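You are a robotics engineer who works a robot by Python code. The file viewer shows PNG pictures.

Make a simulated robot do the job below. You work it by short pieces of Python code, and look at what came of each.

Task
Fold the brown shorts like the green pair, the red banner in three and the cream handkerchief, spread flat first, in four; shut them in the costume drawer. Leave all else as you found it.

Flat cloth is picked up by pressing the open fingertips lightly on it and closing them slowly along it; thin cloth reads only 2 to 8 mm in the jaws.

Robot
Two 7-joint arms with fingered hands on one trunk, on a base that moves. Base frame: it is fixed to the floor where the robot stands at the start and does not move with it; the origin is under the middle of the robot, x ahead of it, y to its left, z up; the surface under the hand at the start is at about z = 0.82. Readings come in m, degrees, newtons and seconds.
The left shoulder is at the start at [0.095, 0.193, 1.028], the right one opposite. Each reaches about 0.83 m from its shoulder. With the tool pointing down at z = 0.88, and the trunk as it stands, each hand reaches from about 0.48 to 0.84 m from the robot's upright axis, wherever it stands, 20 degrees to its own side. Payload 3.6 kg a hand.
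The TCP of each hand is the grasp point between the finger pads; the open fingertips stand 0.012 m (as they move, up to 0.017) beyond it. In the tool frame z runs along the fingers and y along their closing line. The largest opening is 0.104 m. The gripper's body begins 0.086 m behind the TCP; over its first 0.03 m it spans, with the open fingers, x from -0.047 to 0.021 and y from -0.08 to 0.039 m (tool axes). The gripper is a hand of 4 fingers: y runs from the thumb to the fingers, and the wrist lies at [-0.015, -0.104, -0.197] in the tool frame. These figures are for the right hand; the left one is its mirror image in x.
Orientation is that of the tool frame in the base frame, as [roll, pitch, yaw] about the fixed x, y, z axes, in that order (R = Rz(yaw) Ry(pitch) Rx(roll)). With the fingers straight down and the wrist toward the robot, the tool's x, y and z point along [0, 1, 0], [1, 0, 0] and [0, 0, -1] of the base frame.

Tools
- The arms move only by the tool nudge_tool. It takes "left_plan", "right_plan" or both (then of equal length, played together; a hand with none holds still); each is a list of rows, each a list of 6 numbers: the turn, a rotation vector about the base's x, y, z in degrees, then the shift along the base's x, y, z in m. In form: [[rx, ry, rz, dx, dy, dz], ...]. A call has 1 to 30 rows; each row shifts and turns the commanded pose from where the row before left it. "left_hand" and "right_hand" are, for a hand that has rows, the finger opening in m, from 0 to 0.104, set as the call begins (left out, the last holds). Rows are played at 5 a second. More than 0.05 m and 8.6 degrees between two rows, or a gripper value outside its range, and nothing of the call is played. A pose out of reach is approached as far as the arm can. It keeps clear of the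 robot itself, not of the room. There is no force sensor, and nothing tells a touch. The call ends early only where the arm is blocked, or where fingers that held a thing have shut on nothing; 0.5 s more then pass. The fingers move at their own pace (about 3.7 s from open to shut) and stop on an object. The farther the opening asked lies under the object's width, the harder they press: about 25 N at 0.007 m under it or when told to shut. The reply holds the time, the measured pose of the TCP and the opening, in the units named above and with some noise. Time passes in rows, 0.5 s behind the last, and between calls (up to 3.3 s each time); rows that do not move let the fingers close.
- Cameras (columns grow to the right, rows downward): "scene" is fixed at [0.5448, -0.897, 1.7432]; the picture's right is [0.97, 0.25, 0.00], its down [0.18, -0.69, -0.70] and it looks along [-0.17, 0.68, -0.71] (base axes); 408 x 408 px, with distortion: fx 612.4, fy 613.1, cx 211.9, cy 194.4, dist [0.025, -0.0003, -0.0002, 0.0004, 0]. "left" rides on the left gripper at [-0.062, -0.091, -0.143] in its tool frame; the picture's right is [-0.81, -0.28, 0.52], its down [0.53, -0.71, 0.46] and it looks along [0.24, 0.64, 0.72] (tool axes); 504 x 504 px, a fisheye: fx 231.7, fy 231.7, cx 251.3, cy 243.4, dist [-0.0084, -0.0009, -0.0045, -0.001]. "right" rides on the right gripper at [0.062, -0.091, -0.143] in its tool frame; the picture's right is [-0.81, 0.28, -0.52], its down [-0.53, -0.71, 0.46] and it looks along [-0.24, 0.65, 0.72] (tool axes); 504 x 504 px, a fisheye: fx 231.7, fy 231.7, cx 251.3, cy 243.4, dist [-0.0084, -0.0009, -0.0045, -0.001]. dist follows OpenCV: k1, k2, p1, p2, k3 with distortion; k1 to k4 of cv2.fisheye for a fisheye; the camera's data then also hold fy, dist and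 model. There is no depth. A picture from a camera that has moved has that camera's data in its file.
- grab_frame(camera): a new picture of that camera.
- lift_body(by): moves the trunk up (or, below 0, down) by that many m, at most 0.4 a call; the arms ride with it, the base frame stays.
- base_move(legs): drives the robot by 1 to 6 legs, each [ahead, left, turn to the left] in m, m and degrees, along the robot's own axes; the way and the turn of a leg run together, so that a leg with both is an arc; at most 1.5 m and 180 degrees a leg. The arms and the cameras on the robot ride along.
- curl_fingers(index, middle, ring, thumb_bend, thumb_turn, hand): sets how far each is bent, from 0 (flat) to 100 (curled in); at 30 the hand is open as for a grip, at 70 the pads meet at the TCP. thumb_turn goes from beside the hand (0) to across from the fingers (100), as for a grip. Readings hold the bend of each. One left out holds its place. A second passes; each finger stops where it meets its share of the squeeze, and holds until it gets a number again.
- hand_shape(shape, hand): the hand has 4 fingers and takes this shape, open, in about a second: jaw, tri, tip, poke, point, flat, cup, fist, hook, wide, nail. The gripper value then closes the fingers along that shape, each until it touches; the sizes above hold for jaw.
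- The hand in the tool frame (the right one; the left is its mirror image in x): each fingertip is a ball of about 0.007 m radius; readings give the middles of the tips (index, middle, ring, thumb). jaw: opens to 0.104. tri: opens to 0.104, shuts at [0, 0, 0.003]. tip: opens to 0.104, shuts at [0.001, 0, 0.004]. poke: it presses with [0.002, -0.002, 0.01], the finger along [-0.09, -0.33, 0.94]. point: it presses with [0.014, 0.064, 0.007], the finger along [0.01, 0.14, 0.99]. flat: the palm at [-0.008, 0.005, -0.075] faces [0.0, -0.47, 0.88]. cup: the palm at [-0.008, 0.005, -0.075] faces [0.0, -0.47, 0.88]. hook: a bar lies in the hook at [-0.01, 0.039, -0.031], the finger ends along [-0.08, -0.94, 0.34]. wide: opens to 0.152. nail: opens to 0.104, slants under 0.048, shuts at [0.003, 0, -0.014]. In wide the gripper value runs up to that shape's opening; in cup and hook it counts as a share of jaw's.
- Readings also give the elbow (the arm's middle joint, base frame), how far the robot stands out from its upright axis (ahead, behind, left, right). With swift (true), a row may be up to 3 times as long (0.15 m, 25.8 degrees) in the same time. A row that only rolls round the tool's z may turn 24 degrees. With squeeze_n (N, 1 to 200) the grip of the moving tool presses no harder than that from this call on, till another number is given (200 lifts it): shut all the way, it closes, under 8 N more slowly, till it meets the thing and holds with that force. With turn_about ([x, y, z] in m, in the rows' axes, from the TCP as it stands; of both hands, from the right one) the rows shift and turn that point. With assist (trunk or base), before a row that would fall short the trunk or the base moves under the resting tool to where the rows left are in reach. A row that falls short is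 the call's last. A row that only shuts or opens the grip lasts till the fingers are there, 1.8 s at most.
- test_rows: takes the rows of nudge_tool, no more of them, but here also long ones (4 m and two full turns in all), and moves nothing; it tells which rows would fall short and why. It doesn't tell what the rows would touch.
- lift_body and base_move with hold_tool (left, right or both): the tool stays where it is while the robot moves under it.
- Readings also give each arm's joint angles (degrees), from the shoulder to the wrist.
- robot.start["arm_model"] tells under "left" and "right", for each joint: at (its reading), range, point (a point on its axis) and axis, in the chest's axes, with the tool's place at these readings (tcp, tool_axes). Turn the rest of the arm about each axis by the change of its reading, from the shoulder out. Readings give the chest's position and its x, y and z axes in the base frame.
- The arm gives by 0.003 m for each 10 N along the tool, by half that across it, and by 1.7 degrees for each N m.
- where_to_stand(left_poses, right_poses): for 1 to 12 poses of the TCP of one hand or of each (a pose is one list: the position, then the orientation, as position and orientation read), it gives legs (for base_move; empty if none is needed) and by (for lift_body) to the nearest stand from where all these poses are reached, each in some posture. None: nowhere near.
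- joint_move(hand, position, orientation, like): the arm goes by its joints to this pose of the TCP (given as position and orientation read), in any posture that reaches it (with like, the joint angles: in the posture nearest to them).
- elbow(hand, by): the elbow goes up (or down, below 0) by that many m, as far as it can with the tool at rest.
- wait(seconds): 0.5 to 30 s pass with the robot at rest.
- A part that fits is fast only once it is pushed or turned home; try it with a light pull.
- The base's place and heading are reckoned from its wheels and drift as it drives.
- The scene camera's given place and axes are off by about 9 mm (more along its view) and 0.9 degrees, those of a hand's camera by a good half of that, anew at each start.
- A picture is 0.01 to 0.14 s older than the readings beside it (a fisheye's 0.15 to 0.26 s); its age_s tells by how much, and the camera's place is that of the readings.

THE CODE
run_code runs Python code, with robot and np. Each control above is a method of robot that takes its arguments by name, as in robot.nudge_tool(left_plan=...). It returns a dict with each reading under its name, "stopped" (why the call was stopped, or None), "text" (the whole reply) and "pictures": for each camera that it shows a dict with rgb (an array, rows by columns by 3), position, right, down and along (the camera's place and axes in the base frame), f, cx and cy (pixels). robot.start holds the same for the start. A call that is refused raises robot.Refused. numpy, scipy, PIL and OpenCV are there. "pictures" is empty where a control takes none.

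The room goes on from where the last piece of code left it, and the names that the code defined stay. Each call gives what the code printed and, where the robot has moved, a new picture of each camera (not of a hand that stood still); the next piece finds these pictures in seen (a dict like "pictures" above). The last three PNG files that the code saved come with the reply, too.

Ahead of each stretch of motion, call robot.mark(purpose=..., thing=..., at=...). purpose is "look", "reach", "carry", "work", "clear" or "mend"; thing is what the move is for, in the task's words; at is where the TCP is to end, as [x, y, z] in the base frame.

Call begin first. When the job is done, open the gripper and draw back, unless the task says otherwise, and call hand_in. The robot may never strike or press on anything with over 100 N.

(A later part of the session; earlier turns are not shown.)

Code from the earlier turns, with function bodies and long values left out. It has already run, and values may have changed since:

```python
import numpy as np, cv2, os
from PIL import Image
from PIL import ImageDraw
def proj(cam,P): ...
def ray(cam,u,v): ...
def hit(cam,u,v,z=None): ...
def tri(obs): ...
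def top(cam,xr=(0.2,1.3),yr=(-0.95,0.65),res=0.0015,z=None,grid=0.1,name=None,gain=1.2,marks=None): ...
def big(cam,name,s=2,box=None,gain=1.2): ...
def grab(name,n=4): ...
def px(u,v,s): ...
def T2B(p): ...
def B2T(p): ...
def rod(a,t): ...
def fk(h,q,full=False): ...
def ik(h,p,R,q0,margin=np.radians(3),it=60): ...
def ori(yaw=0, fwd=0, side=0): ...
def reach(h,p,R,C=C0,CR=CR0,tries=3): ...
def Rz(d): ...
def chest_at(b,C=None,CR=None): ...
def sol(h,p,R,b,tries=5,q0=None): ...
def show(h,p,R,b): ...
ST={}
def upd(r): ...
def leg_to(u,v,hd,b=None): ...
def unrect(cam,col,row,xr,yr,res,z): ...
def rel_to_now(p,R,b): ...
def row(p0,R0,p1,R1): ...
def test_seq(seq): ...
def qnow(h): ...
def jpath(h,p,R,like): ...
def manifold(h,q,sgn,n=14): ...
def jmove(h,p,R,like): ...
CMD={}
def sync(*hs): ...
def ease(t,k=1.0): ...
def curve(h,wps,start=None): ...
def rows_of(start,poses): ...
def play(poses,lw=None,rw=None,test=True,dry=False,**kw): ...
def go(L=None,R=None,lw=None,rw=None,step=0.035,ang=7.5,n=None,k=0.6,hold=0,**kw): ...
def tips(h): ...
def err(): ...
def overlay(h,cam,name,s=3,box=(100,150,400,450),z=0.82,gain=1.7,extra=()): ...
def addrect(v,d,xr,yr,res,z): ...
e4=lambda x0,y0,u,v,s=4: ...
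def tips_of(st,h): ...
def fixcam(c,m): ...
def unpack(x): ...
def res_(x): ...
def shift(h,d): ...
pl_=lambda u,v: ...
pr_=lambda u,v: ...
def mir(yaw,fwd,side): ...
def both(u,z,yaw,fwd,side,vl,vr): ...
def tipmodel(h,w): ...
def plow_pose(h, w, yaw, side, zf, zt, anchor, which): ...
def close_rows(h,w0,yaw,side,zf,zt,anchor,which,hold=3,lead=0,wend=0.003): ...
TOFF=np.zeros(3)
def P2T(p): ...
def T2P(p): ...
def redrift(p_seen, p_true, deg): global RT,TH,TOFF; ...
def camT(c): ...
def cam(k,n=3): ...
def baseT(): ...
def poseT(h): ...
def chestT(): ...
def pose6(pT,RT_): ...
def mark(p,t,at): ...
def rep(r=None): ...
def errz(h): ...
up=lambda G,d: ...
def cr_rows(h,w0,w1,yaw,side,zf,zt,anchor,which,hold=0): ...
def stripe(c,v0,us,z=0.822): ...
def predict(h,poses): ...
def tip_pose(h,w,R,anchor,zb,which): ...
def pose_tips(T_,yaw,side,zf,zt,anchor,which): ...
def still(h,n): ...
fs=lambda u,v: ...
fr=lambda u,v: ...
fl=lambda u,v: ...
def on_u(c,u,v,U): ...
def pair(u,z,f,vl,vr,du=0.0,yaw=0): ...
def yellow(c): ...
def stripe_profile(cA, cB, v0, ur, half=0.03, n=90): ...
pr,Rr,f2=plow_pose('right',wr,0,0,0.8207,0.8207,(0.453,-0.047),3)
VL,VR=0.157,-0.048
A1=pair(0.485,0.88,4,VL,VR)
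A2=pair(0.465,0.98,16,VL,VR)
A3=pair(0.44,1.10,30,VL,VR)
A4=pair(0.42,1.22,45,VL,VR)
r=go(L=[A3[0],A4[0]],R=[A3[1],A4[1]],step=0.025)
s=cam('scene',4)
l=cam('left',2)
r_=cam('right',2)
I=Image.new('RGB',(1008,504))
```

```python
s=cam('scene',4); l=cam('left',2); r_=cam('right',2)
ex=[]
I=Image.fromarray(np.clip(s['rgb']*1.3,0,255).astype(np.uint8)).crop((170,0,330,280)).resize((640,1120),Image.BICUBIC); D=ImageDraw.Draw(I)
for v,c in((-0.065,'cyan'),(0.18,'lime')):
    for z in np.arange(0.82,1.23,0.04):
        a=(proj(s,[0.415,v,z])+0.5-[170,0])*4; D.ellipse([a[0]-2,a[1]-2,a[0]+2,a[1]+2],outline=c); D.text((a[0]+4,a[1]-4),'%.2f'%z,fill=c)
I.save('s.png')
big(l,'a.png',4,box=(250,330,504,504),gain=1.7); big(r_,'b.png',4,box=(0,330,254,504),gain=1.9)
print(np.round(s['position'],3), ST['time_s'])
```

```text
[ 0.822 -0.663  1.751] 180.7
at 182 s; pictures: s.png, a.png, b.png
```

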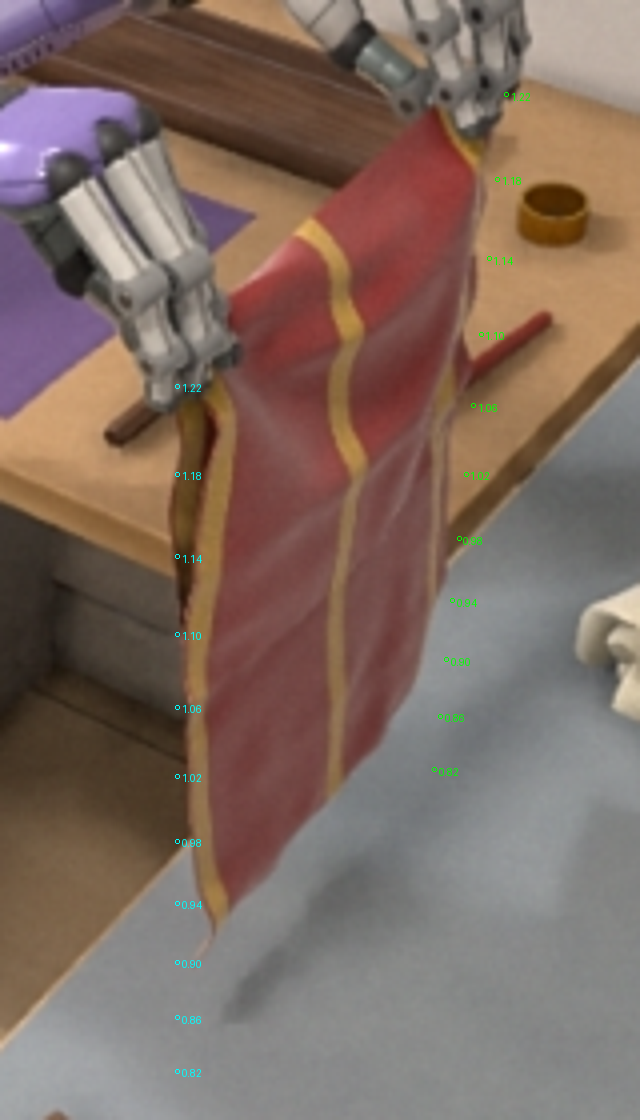

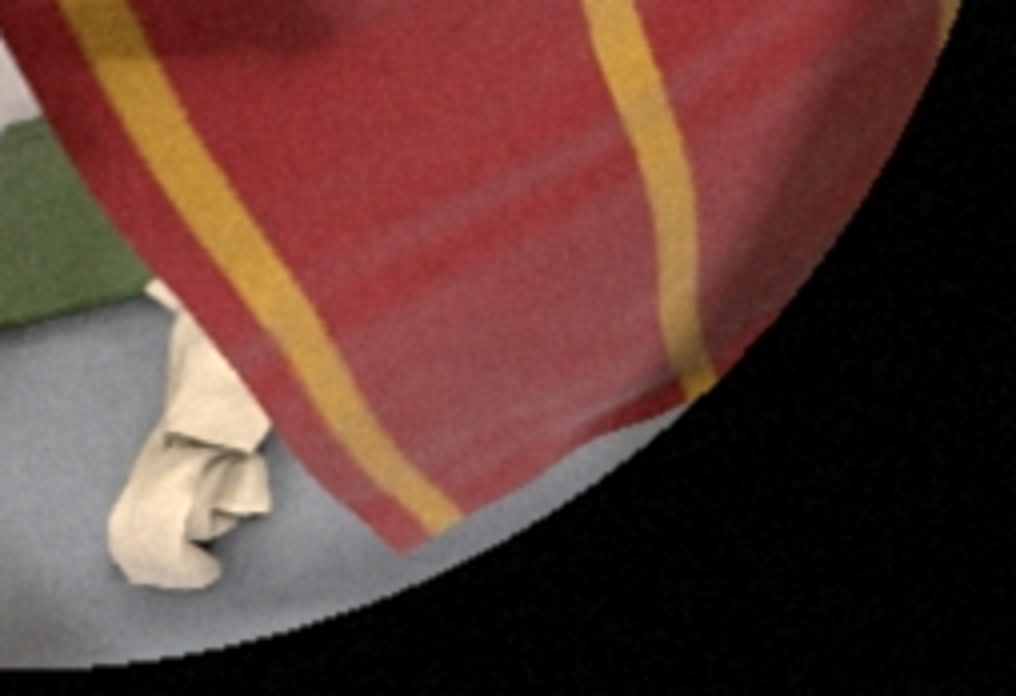

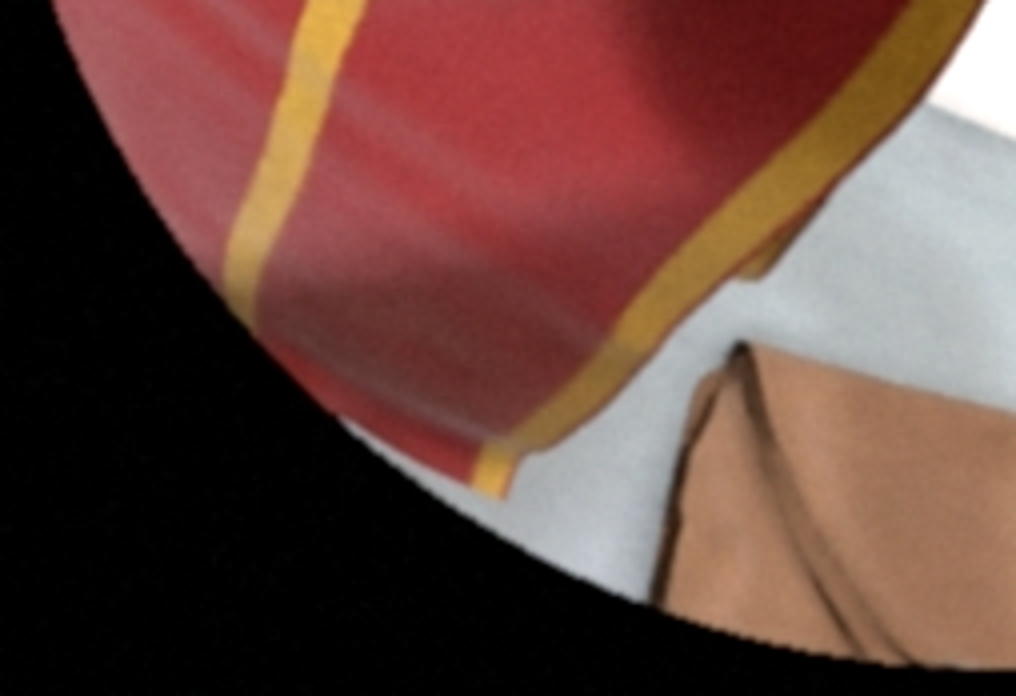

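```python
print(tri([(r_,125.8,454.0),(s,219.5,239.0)]))
for z in(0.86,0.88,0.90): print(z,np.round(hit(l,350.3,468.3,z),3),np.round(hit(r_,125.8,454.0,z),3))
print('C corner', [np.round(hit(r_,190,399,z),3) for z in (1.03,1.05,1.07)])
W=[pair(0.385,1.20,45,VL,VR),pair(0.385,1.17,42,VL,VR),pair(0.42,1.125,36,VL,VR),pair(0.48,1.07,28,VL,VR),pair(0.555,1.005,18,VL,VR)]
go(L=[w[0] for w in W],R=[w[1] for w in W],dry=True)
print(predict('left',[w[0] for w in W]),predict('right',[w[1] for w in W]))
```

```text
(array([ 0.41480836, -0.04963248,  0.88693838]), [0.001854025479008994, 0.0018532443070445916])
0.86 [0.418 0.195 0.86 ] [ 0.425 -0.055  0.86 ]
0.88 [0.41 0.19 0.88] [ 0.416 -0.052  0.88 ]
0.9 [0.402 0.185 0.9  ] [ 0.408 -0.049  0.9  ]
C corner [array([ 0.466, -0.091,  1.03 ]), array([ 0.448, -0.082,  1.05 ]), array([ 0.429, -0.073,  1.07 ])]
N 12
TEST: right hand would fall short: row 2 (row 2: the arm would meet the robot's body; short by 0.005 m and 0.0 degrees; another posture of the arm reaches the last pose; with assist the robot looks for a place from which the rows are in reach)
left fingertips at the last pose, as now bent (base frame): [[0.575, -0.064, 1.001], [0.58, -0.048, 1.002], [0.585, -0.031, 1.005], [0.566, -0.053, 0.998]]
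right fingertips at the last pose, as now bent (base frame): [[0.506, -0.242, 1.001], [0.498, -0.259, 1.002], [0.492, -0.272, 1.005], [0.495, -0.246, 0.999]]
(np.float64(1.051), np.float64(1.015), array([136.,  41., -80.,  86.,  56., -68.,  48.])) (np.float64(1.032), np.float64(0.966), array([123.,  15., -59.,  78.,  34., -86.,  50.]))
at 182 s; pictures: scene
```

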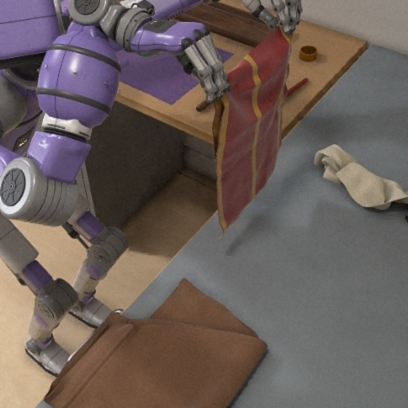

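```python
W=[pair(0.385,1.195,38,VL,VR),pair(0.375,1.165,33,VL,VR),pair(0.41,1.128,29,VL,VR),pair(0.485,1.065,23,VL,VR),pair(0.562,0.999,16,VL,VR)]
print(predict('left',[w[0] for w in W]),predict('right',[w[1] for w in W]))
mark('work','red banner',W[-1][1][0])
r=go(L=[w[0] for w in W],R=[w[1] for w in W],step=0.016)
if r is not None:
    rep(r)
    s=cam('scene',4); l=cam('left',2); r_=cam('right',2)
    big(s,'s.png',4,box=(130,80,408,340))
    I=Image.new('RGB',(1008,504)); I.paste(Image.fromarray(np.clip(l['rgb']*1.4,0,255).astype(np.uint8)),(0,0)); I.paste(Image.fromarray(np.clip(r_['rgb']*1.6,0,255).astype(np.uint8)),(504,0)); I.resize((1612,806),Image.BICUBIC).save('lr.png')
    a=top(l,(0.28,0.62),(-0.12,0.26),0.0006,gain=1.5,grid=0.05); b=top(r_,(0.28,0.62),(-0.12,0.26),0.0006,gain=1.7,grid=0.05)
    I=Image.new('RGB',(a.width*2,a.height)); I.paste(a,(0,0)); I.paste(b,(a.width,0)); I.save('t2.png')
```

```text
(np.float64(1.05), np.float64(1.014), array([135.,  39., -79.,  82.,  58., -68.,  46.])) (np.float64(1.04), np.float64(0.987), array([128.,  15., -66.,  74.,  41., -82.,  52.]))
TEST: right hand would fall short: row 7, 8, 9, 10 (row 7: joint 2, 6 at its end (1 is at the shoulder); short by 0.009 m and 2.0 degrees; another posture of the arm reaches the last pose; with assist the robot looks for a place from which the rows are in reach)
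left fingertips at the last pose, as now bent (base frame): [[0.459, -0.019, 1.106], [0.464, -0.003, 1.107], [0.469, 0.014, 1.109], [0.452, -0.008, 1.102]]
right fingertips at the last pose, as now bent (base frame): [[0.391, -0.197, 1.106], [0.382, -0.214, 1.107], [0.376, -0.227, 1.11], [0.38, -0.201, 1.103]]
at 182 s; pictures: scene
```

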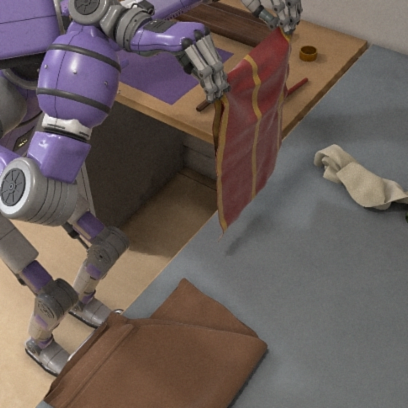

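```python
def tst(W):
    a={h+'_plan':rows_of(CMD[h],[w[i] for w in W]) for i,h in enumerate(['left','right'])}
    return robot.test_rows(**a)['text'].split('\n')[0]
for u0,f in((0.385,45),(0.385,42),(0.39,40),(0.395,42),(0.385,50)):
    W=[pair(u0+0.01,1.195,f,VL,VR),pair(u0,1.165,f,VL,VR),pair(u0+0.035,1.128,f-5,VL,VR),pair(u0+0.11,1.065,27,VL,VR),pair(u0+0.187,0.999,16,VL,VR)]
    print(u0,f,tst(W))
```

```text
0.385 45 right hand would fall short: row 2 (row 2: the arm would meet the robot's body; short by 0.014 m and 0.0 degrees; another posture of the arm reaches the last pose; with assist the robot looks for a place from which the rows are in reach)
0.385 42 every row is in reach
0.39 40 every row is in reach
0.395 42 every row is in reach
0.385 50 right hand would fall short: row 2 (row 2: the arm would meet the robot's body; short by 0.029 m and 0.0 degrees; another posture of the arm reaches the last pose; with assist the robot looks for a place from which the rows are in reach)
at 182 s; pictures: scene
```

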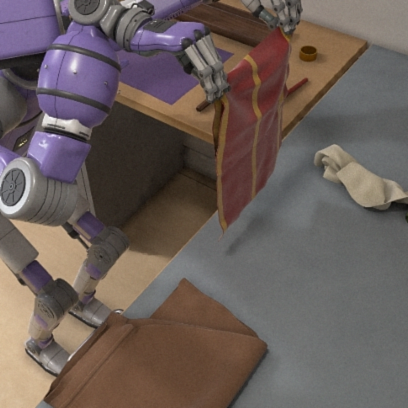

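```python
u0,f=0.387,40
W=[pair(u0+0.01,1.195,f+1,VL,VR),pair(u0,1.167,f,VL,VR),pair(u0+0.035,1.128,f-5,VL,VR),pair(u0+0.11,1.065,27,VL,VR),pair(u0+0.187,0.999,17,VL,VR)]
mark('work','red banner',W[-1][1][0])
def look(xr=(0.28,0.62),yr=(-0.12,0.26),box=(130,80,408,340),res=0.0006):
    global s,l,r_
    s=cam('scene',4); l=cam('left',3); r_=cam('right',3)
    big(s,'s.png',4,box=box)
    I=Image.new('RGB',(1008,504)); I.paste(Image.fromarray(np.clip(l['rgb']*1.4,0,255).astype(np.uint8)),(0,0)); I.paste(Image.fromarray(np.clip(r_['rgb']*1.6,0,255).astype(np.uint8)),(504,0)); I.resize((1612,806),Image.BICUBIC).save('lr.png')
    a=top(l,xr,yr,res,gain=1.5,grid=0.05); b=top(r_,xr,yr,res,gain=1.7,grid=0.05)
    I=Image.new('RGB',(a.width*2,a.height)); I.paste(a,(0,0)); I.paste(b,(a.width,0)); I.save('t2.png')
r=go(L=[w[0] for w in W],R=[w[1] for w in W],step=0.018)
if r is not None:
    rep(r); look()
```

```text
t 187.9 base [-0.161 -0.025  0.4  ] chest [-0.082 -0.027  1.04 ] bow 36.5
left [0.5729 0.1573 0.9986] z [ 0.3   0.   -0.96] y [ 0.96 -0.    0.3 ] w 0.0 q [134.8, 37.9, -79.1, 79.6, 57.0, -66.2, 44.7] elb [0.19 0.34 1.07]
right [ 0.5736 -0.0471  0.9994] z [ 0.29  0.   -0.96] y [ 0.96 -0.    0.29] w 0.0 q [115.8, 5.6, -42.2, 71.3, 20.4, -87.7, 37.4] elb [ 0.25 -0.23  0.99]
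at 189 s; pictures: scene, right, left, s.png, lr.png, t2.png
```

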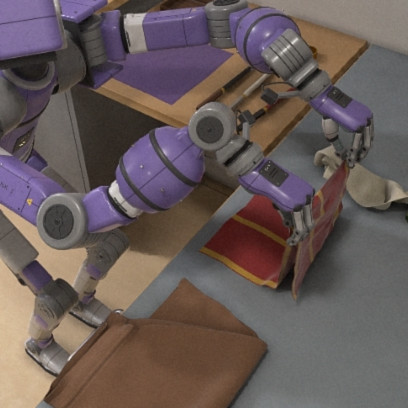

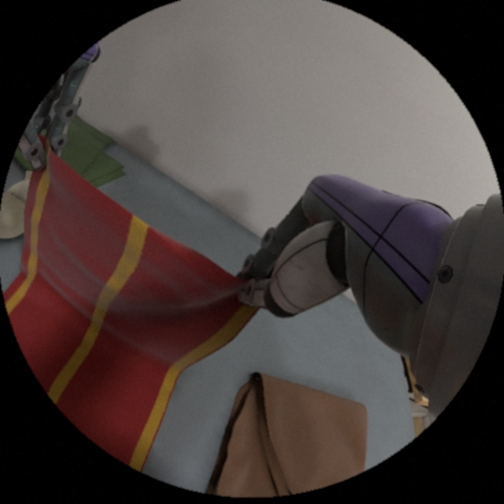

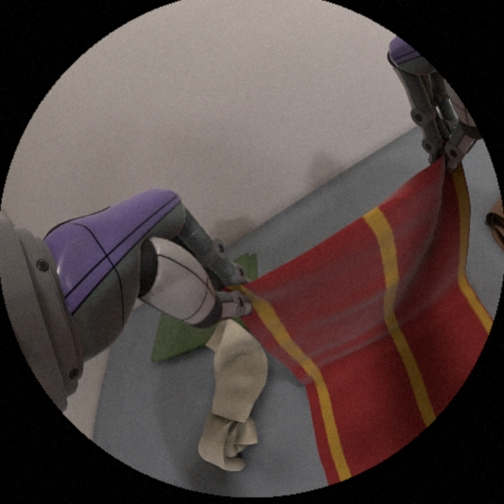

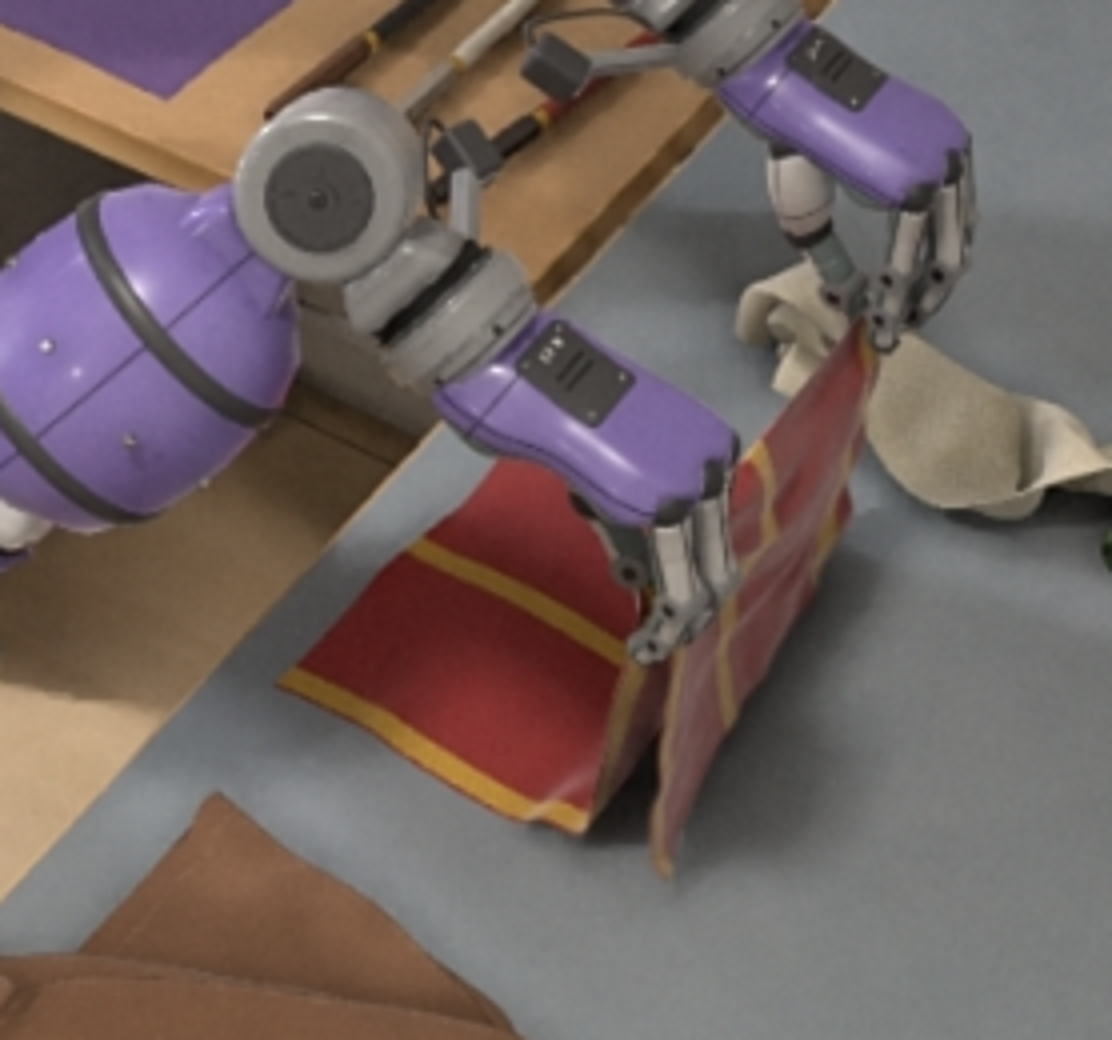

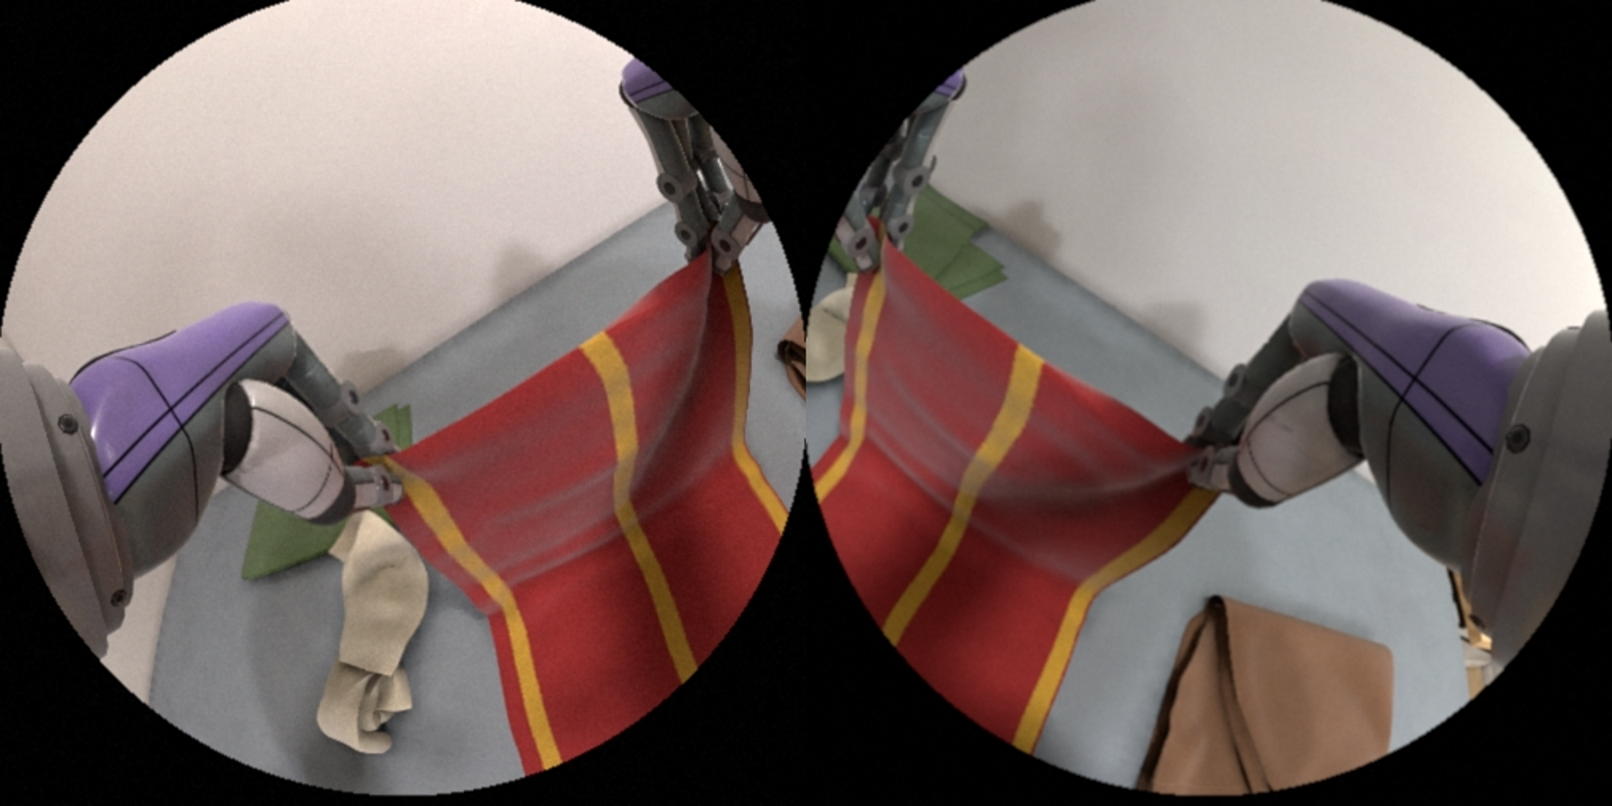

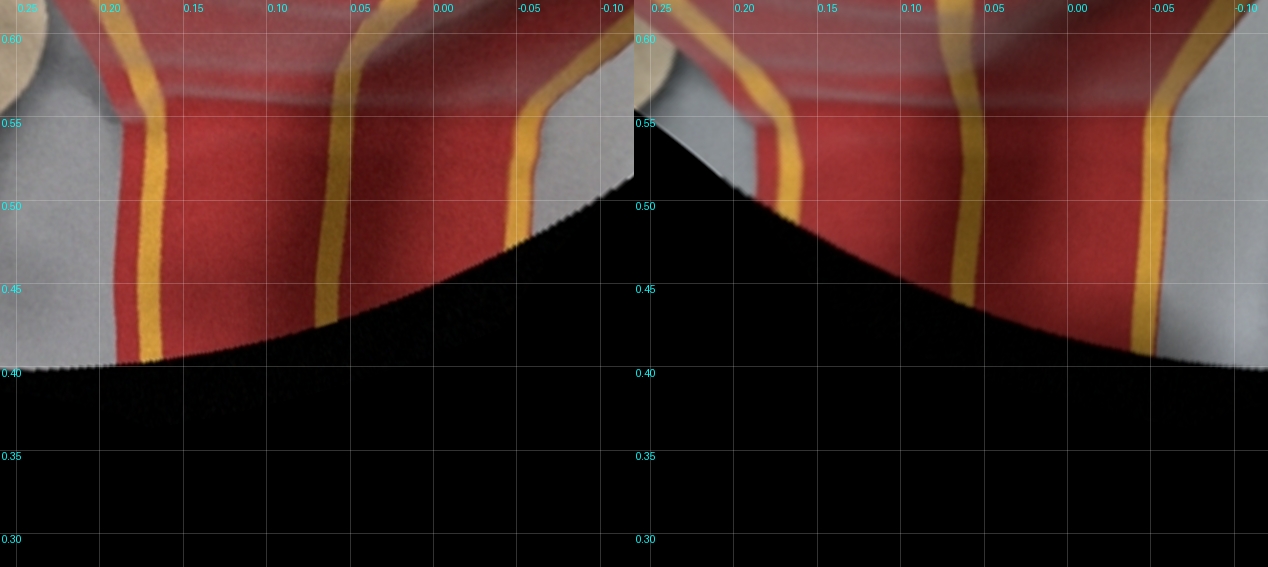

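```python
top(s,(0.3,0.65),(-0.15,0.25),0.0005,name='ts.png',grid=0.05)
print(np.round(hit(s,130+277/4-0.5,80+684/4-0.5,0.823),3), np.round(hit(s,130+412/4-0.5,80+545/4-0.5,0.823),3), np.round(hit(s,130+503/4-0.5,80+460/4-0.5,0.823),3), np.round(hit(s,130+583/4-0.5,80+833/4-0.5,0.825),3))
W=[pair(0.535,0.995,19,VL,VR),pair(0.475,0.955,23,VL+.003,VR+.003),pair(0.43,0.90,27,VL+.006,VR+.006),pair(0.404,0.842,30,VL+.008,VR+.008)]
print(tst(W)); print(predict('left',[w[0] for w in W]),predict('right',[w[1] for w in W]))
```

```text
[ 0.369 -0.05   0.823] [0.373 0.065 0.823] [0.38  0.143 0.823] [ 0.537 -0.044  0.825]
every row is in reach
(np.float64(0.897), np.float64(0.929), array([112.,  65., -89., 134.,  10., -69.,  86.])) (np.float64(0.834), np.float64(0.773), array([ 83.,  22., -59., 125.,  -7., -96.,  61.]))
at 189 s; pictures: scene, ts.png
```

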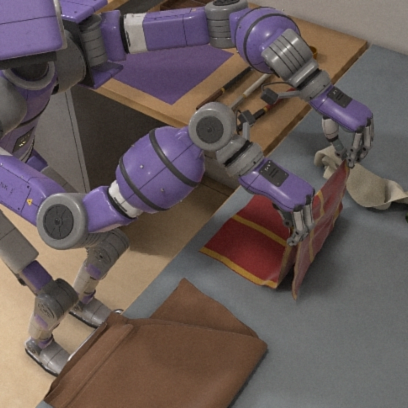

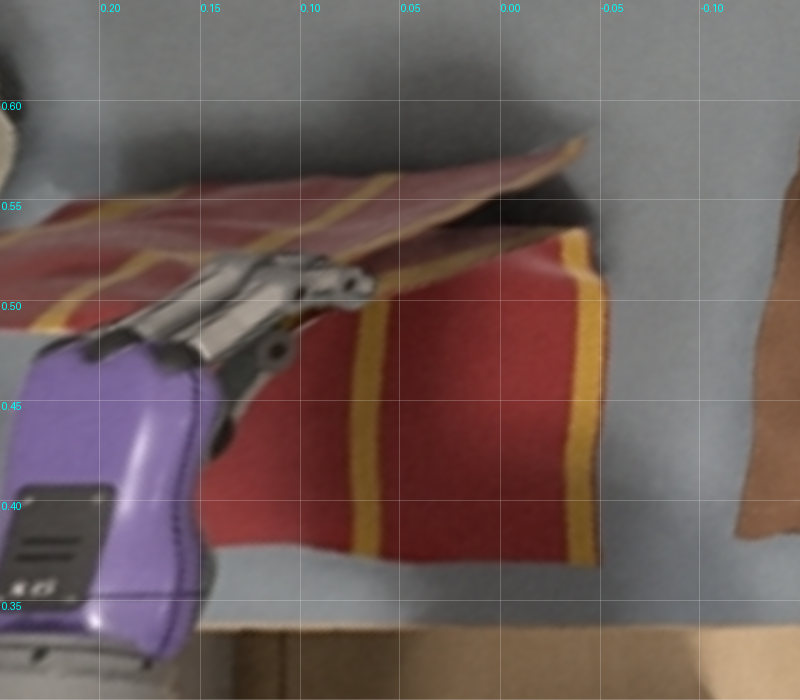

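```python
mark('work','red banner',[0.397,VR+.008,0.842])
keep=dict(CMD)
r=upd(robot.elbow(hand='right',by=0.09)); rep(r); CMD.update(keep); print(err())
W=[pair(0.533,0.995,19,VL,VR,du=0.002),pair(0.471,0.955,23,VL+.003,VR+.003,du=0.006,yaw=-1),pair(0.424,0.90,26,VL+.006,VR+.006,du=0.010,yaw=-2),pair(0.397,0.842,28,VL+.008,VR+.008,du=0.012,yaw=-3)]
print(tst(W)); pL_,pR_=predict('left',[w[0] for w in W]),predict('right',[w[1] for w in W]); print(pL_,pR_)
if min(pL_[0],pR_[0])>0.87:
    r=go(L=[w[0] for w in W],R=[w[1] for w in W],step=0.018)
    if r is not None:
        rep(r); look()
```

```text
t 190.3 base [-0.164 -0.025  0.4  ] chest [-0.082 -0.027  1.041] bow 36.4
left [0.5732 0.1571 0.9983] z [ 0.29 -0.   -0.96] y [ 0.96 -0.    0.29] w 0.0 q [134.5, 37.7, -79.1, 79.1, 57.3, -66.1, 44.6] elb [0.19 0.34 1.07]
right [ 0.5735 -0.0474  0.9989] z [ 0.29  0.   -0.96] y [ 0.96 -0.    0.29] w 0.0 q [134.8, 16.4, -79.0, 71.4, 48.8, -74.1, 57.2] elb [ 0.24 -0.28  1.08]
left err [-0.8  0.1 -0.7] rot [-0.1  0.2 -0.1] w 0.0 bend [70.0, 72.0, 72.0, 69.0, 100.0] tipz [0.9882 0.9877 0.9917 0.9846]
right err [-0.5  0.6 -0.1] rot [ 0.1 -0.  -0.2] w 0.0 bend [70.0, 72.0, 72.0, 71.0, 100.0] tipz [0.9891 0.9874 0.992  0.9874]
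None
every row is in reach
(np.float64(0.903), np.float64(0.933), array([112.,  66., -88., 132.,  15., -64.,  82.])) (np.float64(0.902), np.float64(0.932), array([120.,  27., -96., 124.,  16., -99.,  98.]))
t 194.6 base [-0.164 -0.025  0.4  ] chest [-0.082 -0.027  1.039] bow 36.5
left [0.4086 0.1645 0.8413] z [ 0.46 -0.03 -0.89] y [ 0.88 -0.05  0.46] w 0.0 q [113.4, 65.8, -88.2, 131.7, 15.5, -63.6, 81.6] elb [0.08 0.44 0.99]
right [ 0.3964 -0.0397  0.8417] z [ 0.47 -0.03 -0.88] y [ 0.88 -0.04  0.47] w 0.0 q [119.2, 27.1, -94.9, 124.5, 16.0, -99.0, 97.6] elb [ 0.23 -0.33  0.99]
at 195 s; pictures: scene, right, left, s.png, lr.png, t2.png
```

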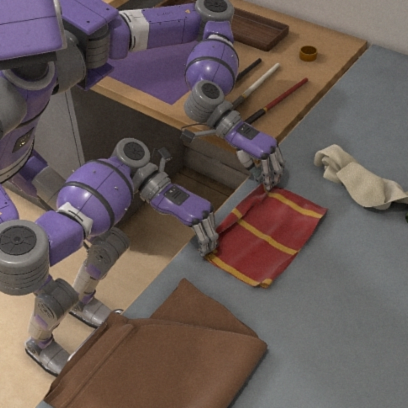

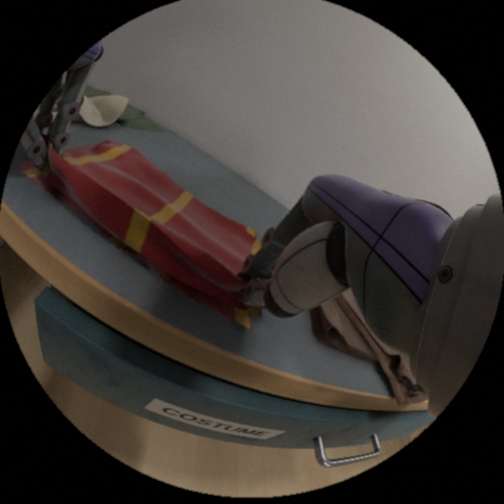

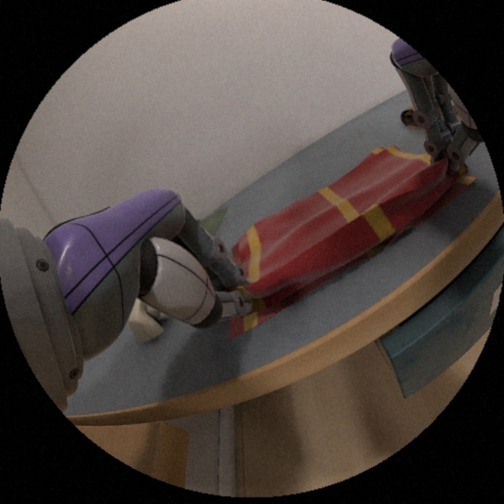

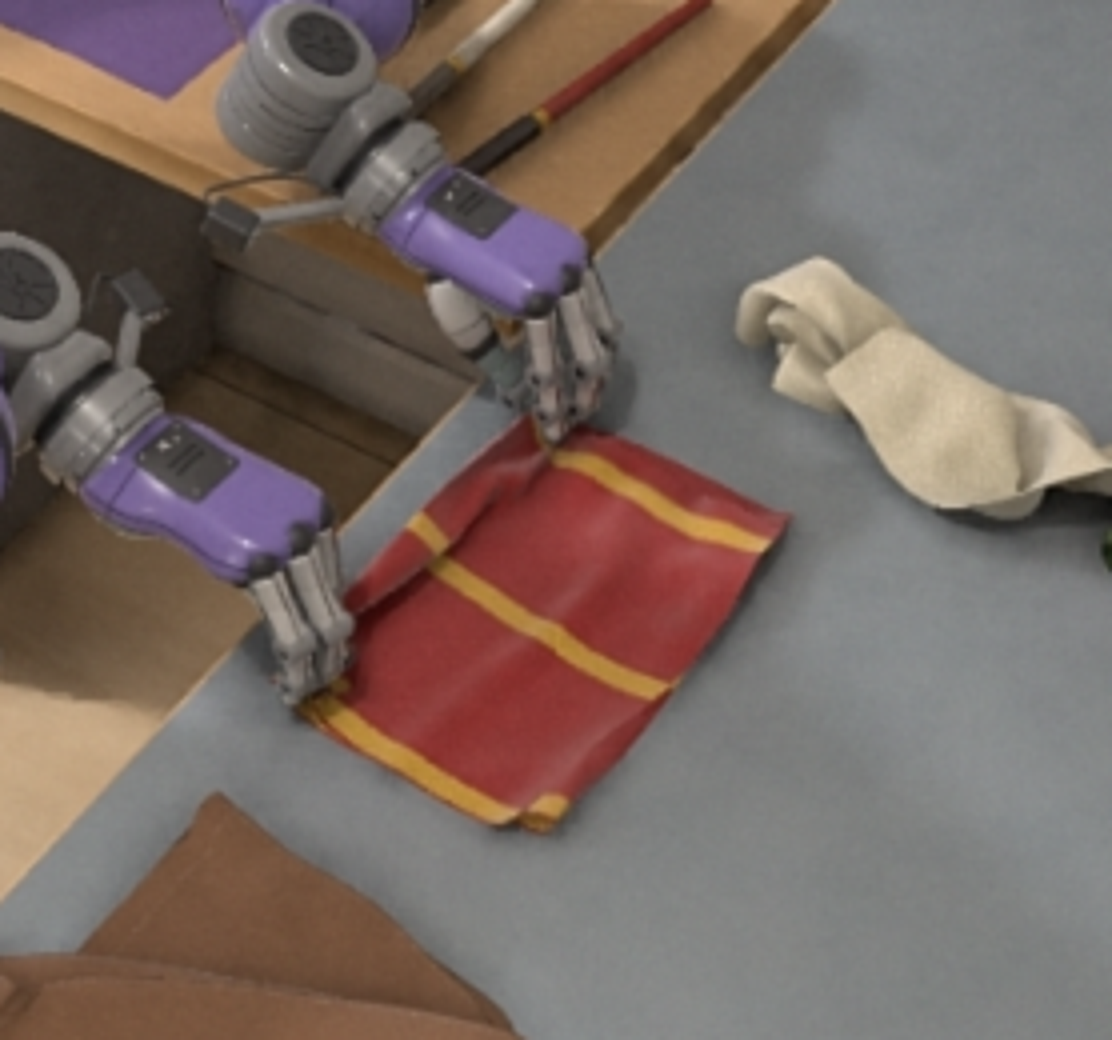

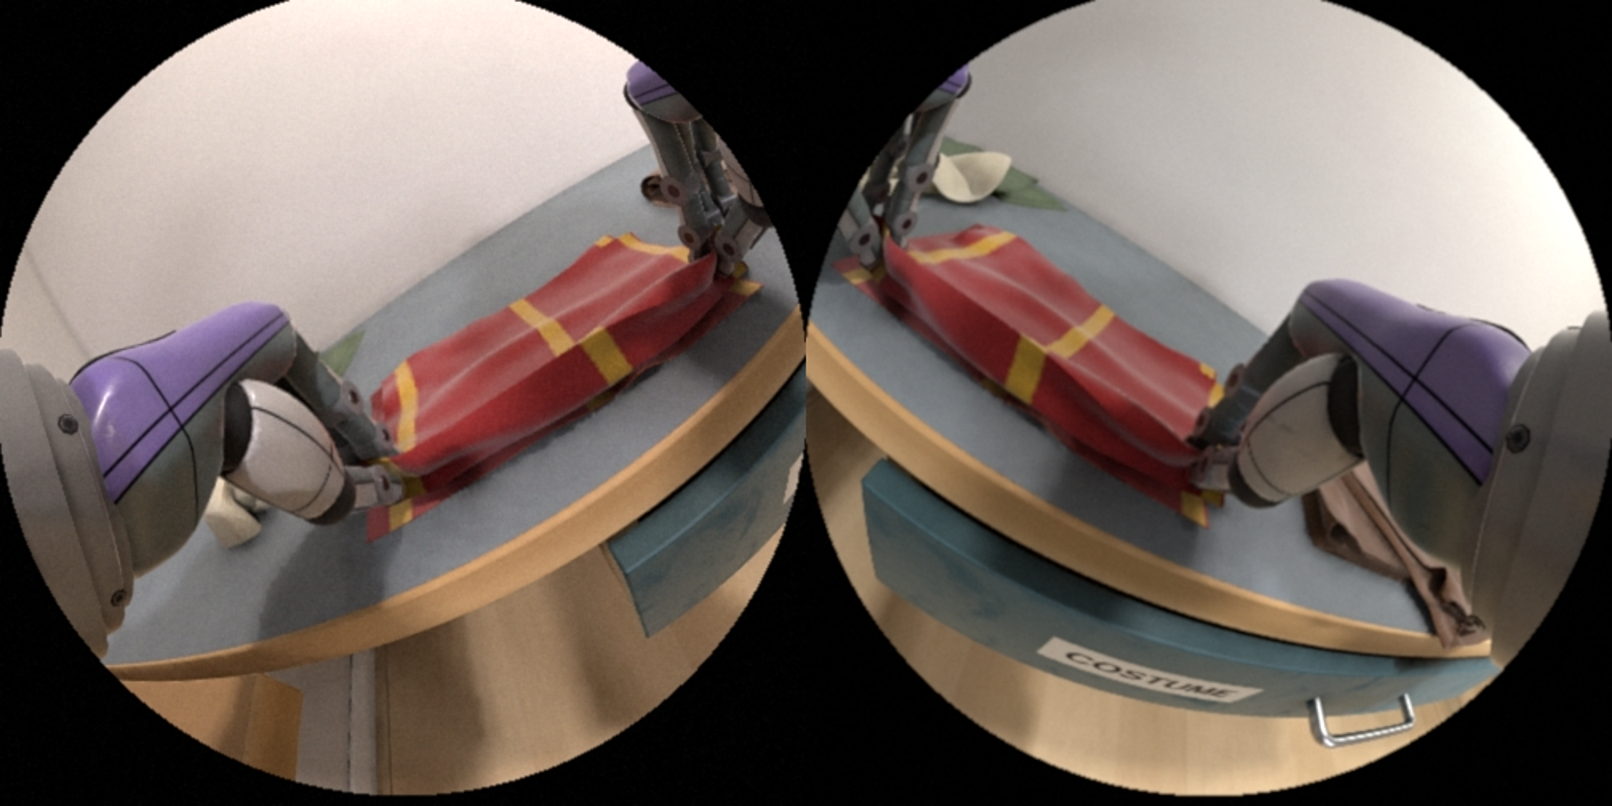

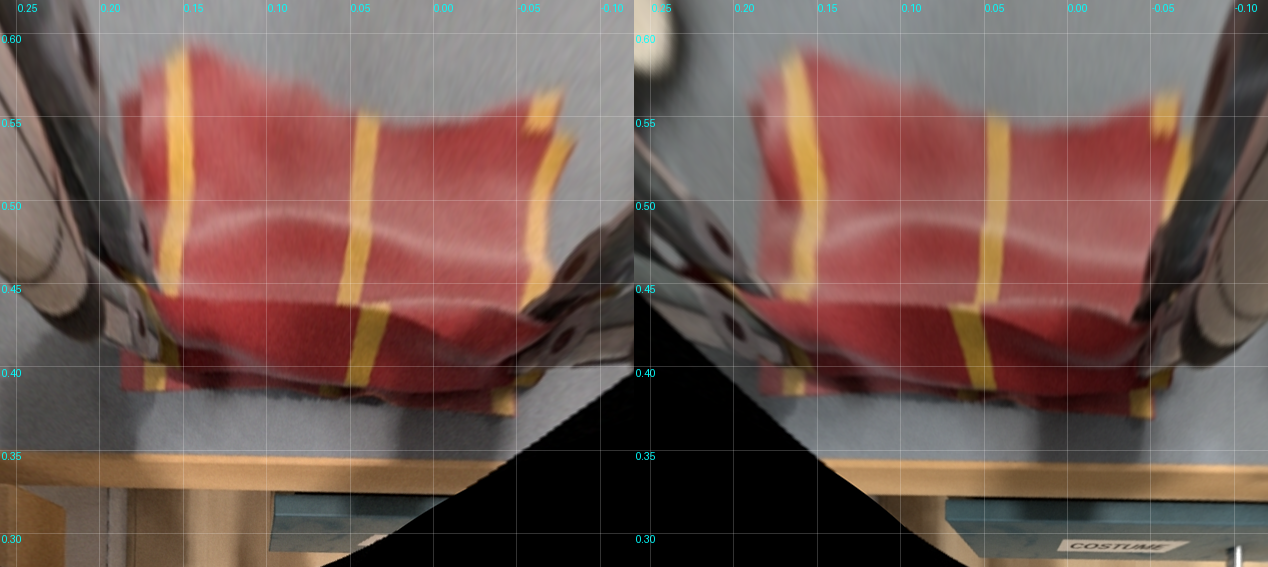

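```python
a=pair(0.388,0.843,22,VL+.008,VR+.008,du=0.012,yaw=-3); b=pair(0.358,0.8405,7,VL+.008,VR+.008,du=0.012,yaw=-3); c=pair(0.362,0.875,7,VL+.015,VR+.015,du=0.012,yaw=0)
d=(([0.41,0.24,0.97],ori(10,5,0)),([0.42,0.03,0.97],ori(10,5,0)))
print(tst([a,b,c,d]))
mark('clear','red banner',d[1][0])
r=go(L=[a[0],b[0]],R=[a[1],b[1]],lw=0.04,rw=0.04,n=8,k=0.3)
if r is not None:
    r=go(L=[c[0],d[0]],R=[c[1],d[1]],step=0.03)
    rep(r); look(xr=(0.3,0.78),yr=(-0.12,0.48),res=0.0008)
print(TOFF,{k:v for k,v in ST.items() if 'stand' in k or 'out' in k or 'reach' in k})
```

```text
every row is in reach
t 199.3 base [-0.164 -0.025  0.4  ] chest [-0.082 -0.027  1.04 ] bow 36.5
left [0.4096 0.2402 0.9699] z [ 0.09  0.01 -1.  ] y [0.98 0.17 0.09] w 0.0402 q [136.7, 62.7, -77.9, 112.2, 66.8, -85.3, 57.3] elb [0.1  0.43 1.06]
right [0.4198 0.0302 0.9699] z [ 0.09  0.02 -1.  ] y [0.98 0.17 0.09] w 0.0402 q [132.7, 15.7, -73.9, 96.3, 58.5, -91.6, 66.3] elb [ 0.24 -0.27  1.07]
[-0.00178664 -0.00038672  0.        ] {'stands out': [0.64, 0.29, 0.53, 0.31], "left joints allow a turn about the tool's z of": [140.0, -140.0], "right joints allow a turn about the tool's z of": [100.0, -120.0]}
at 199 s; pictures: scene, right, left, s.png, lr.png, t2.png
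```

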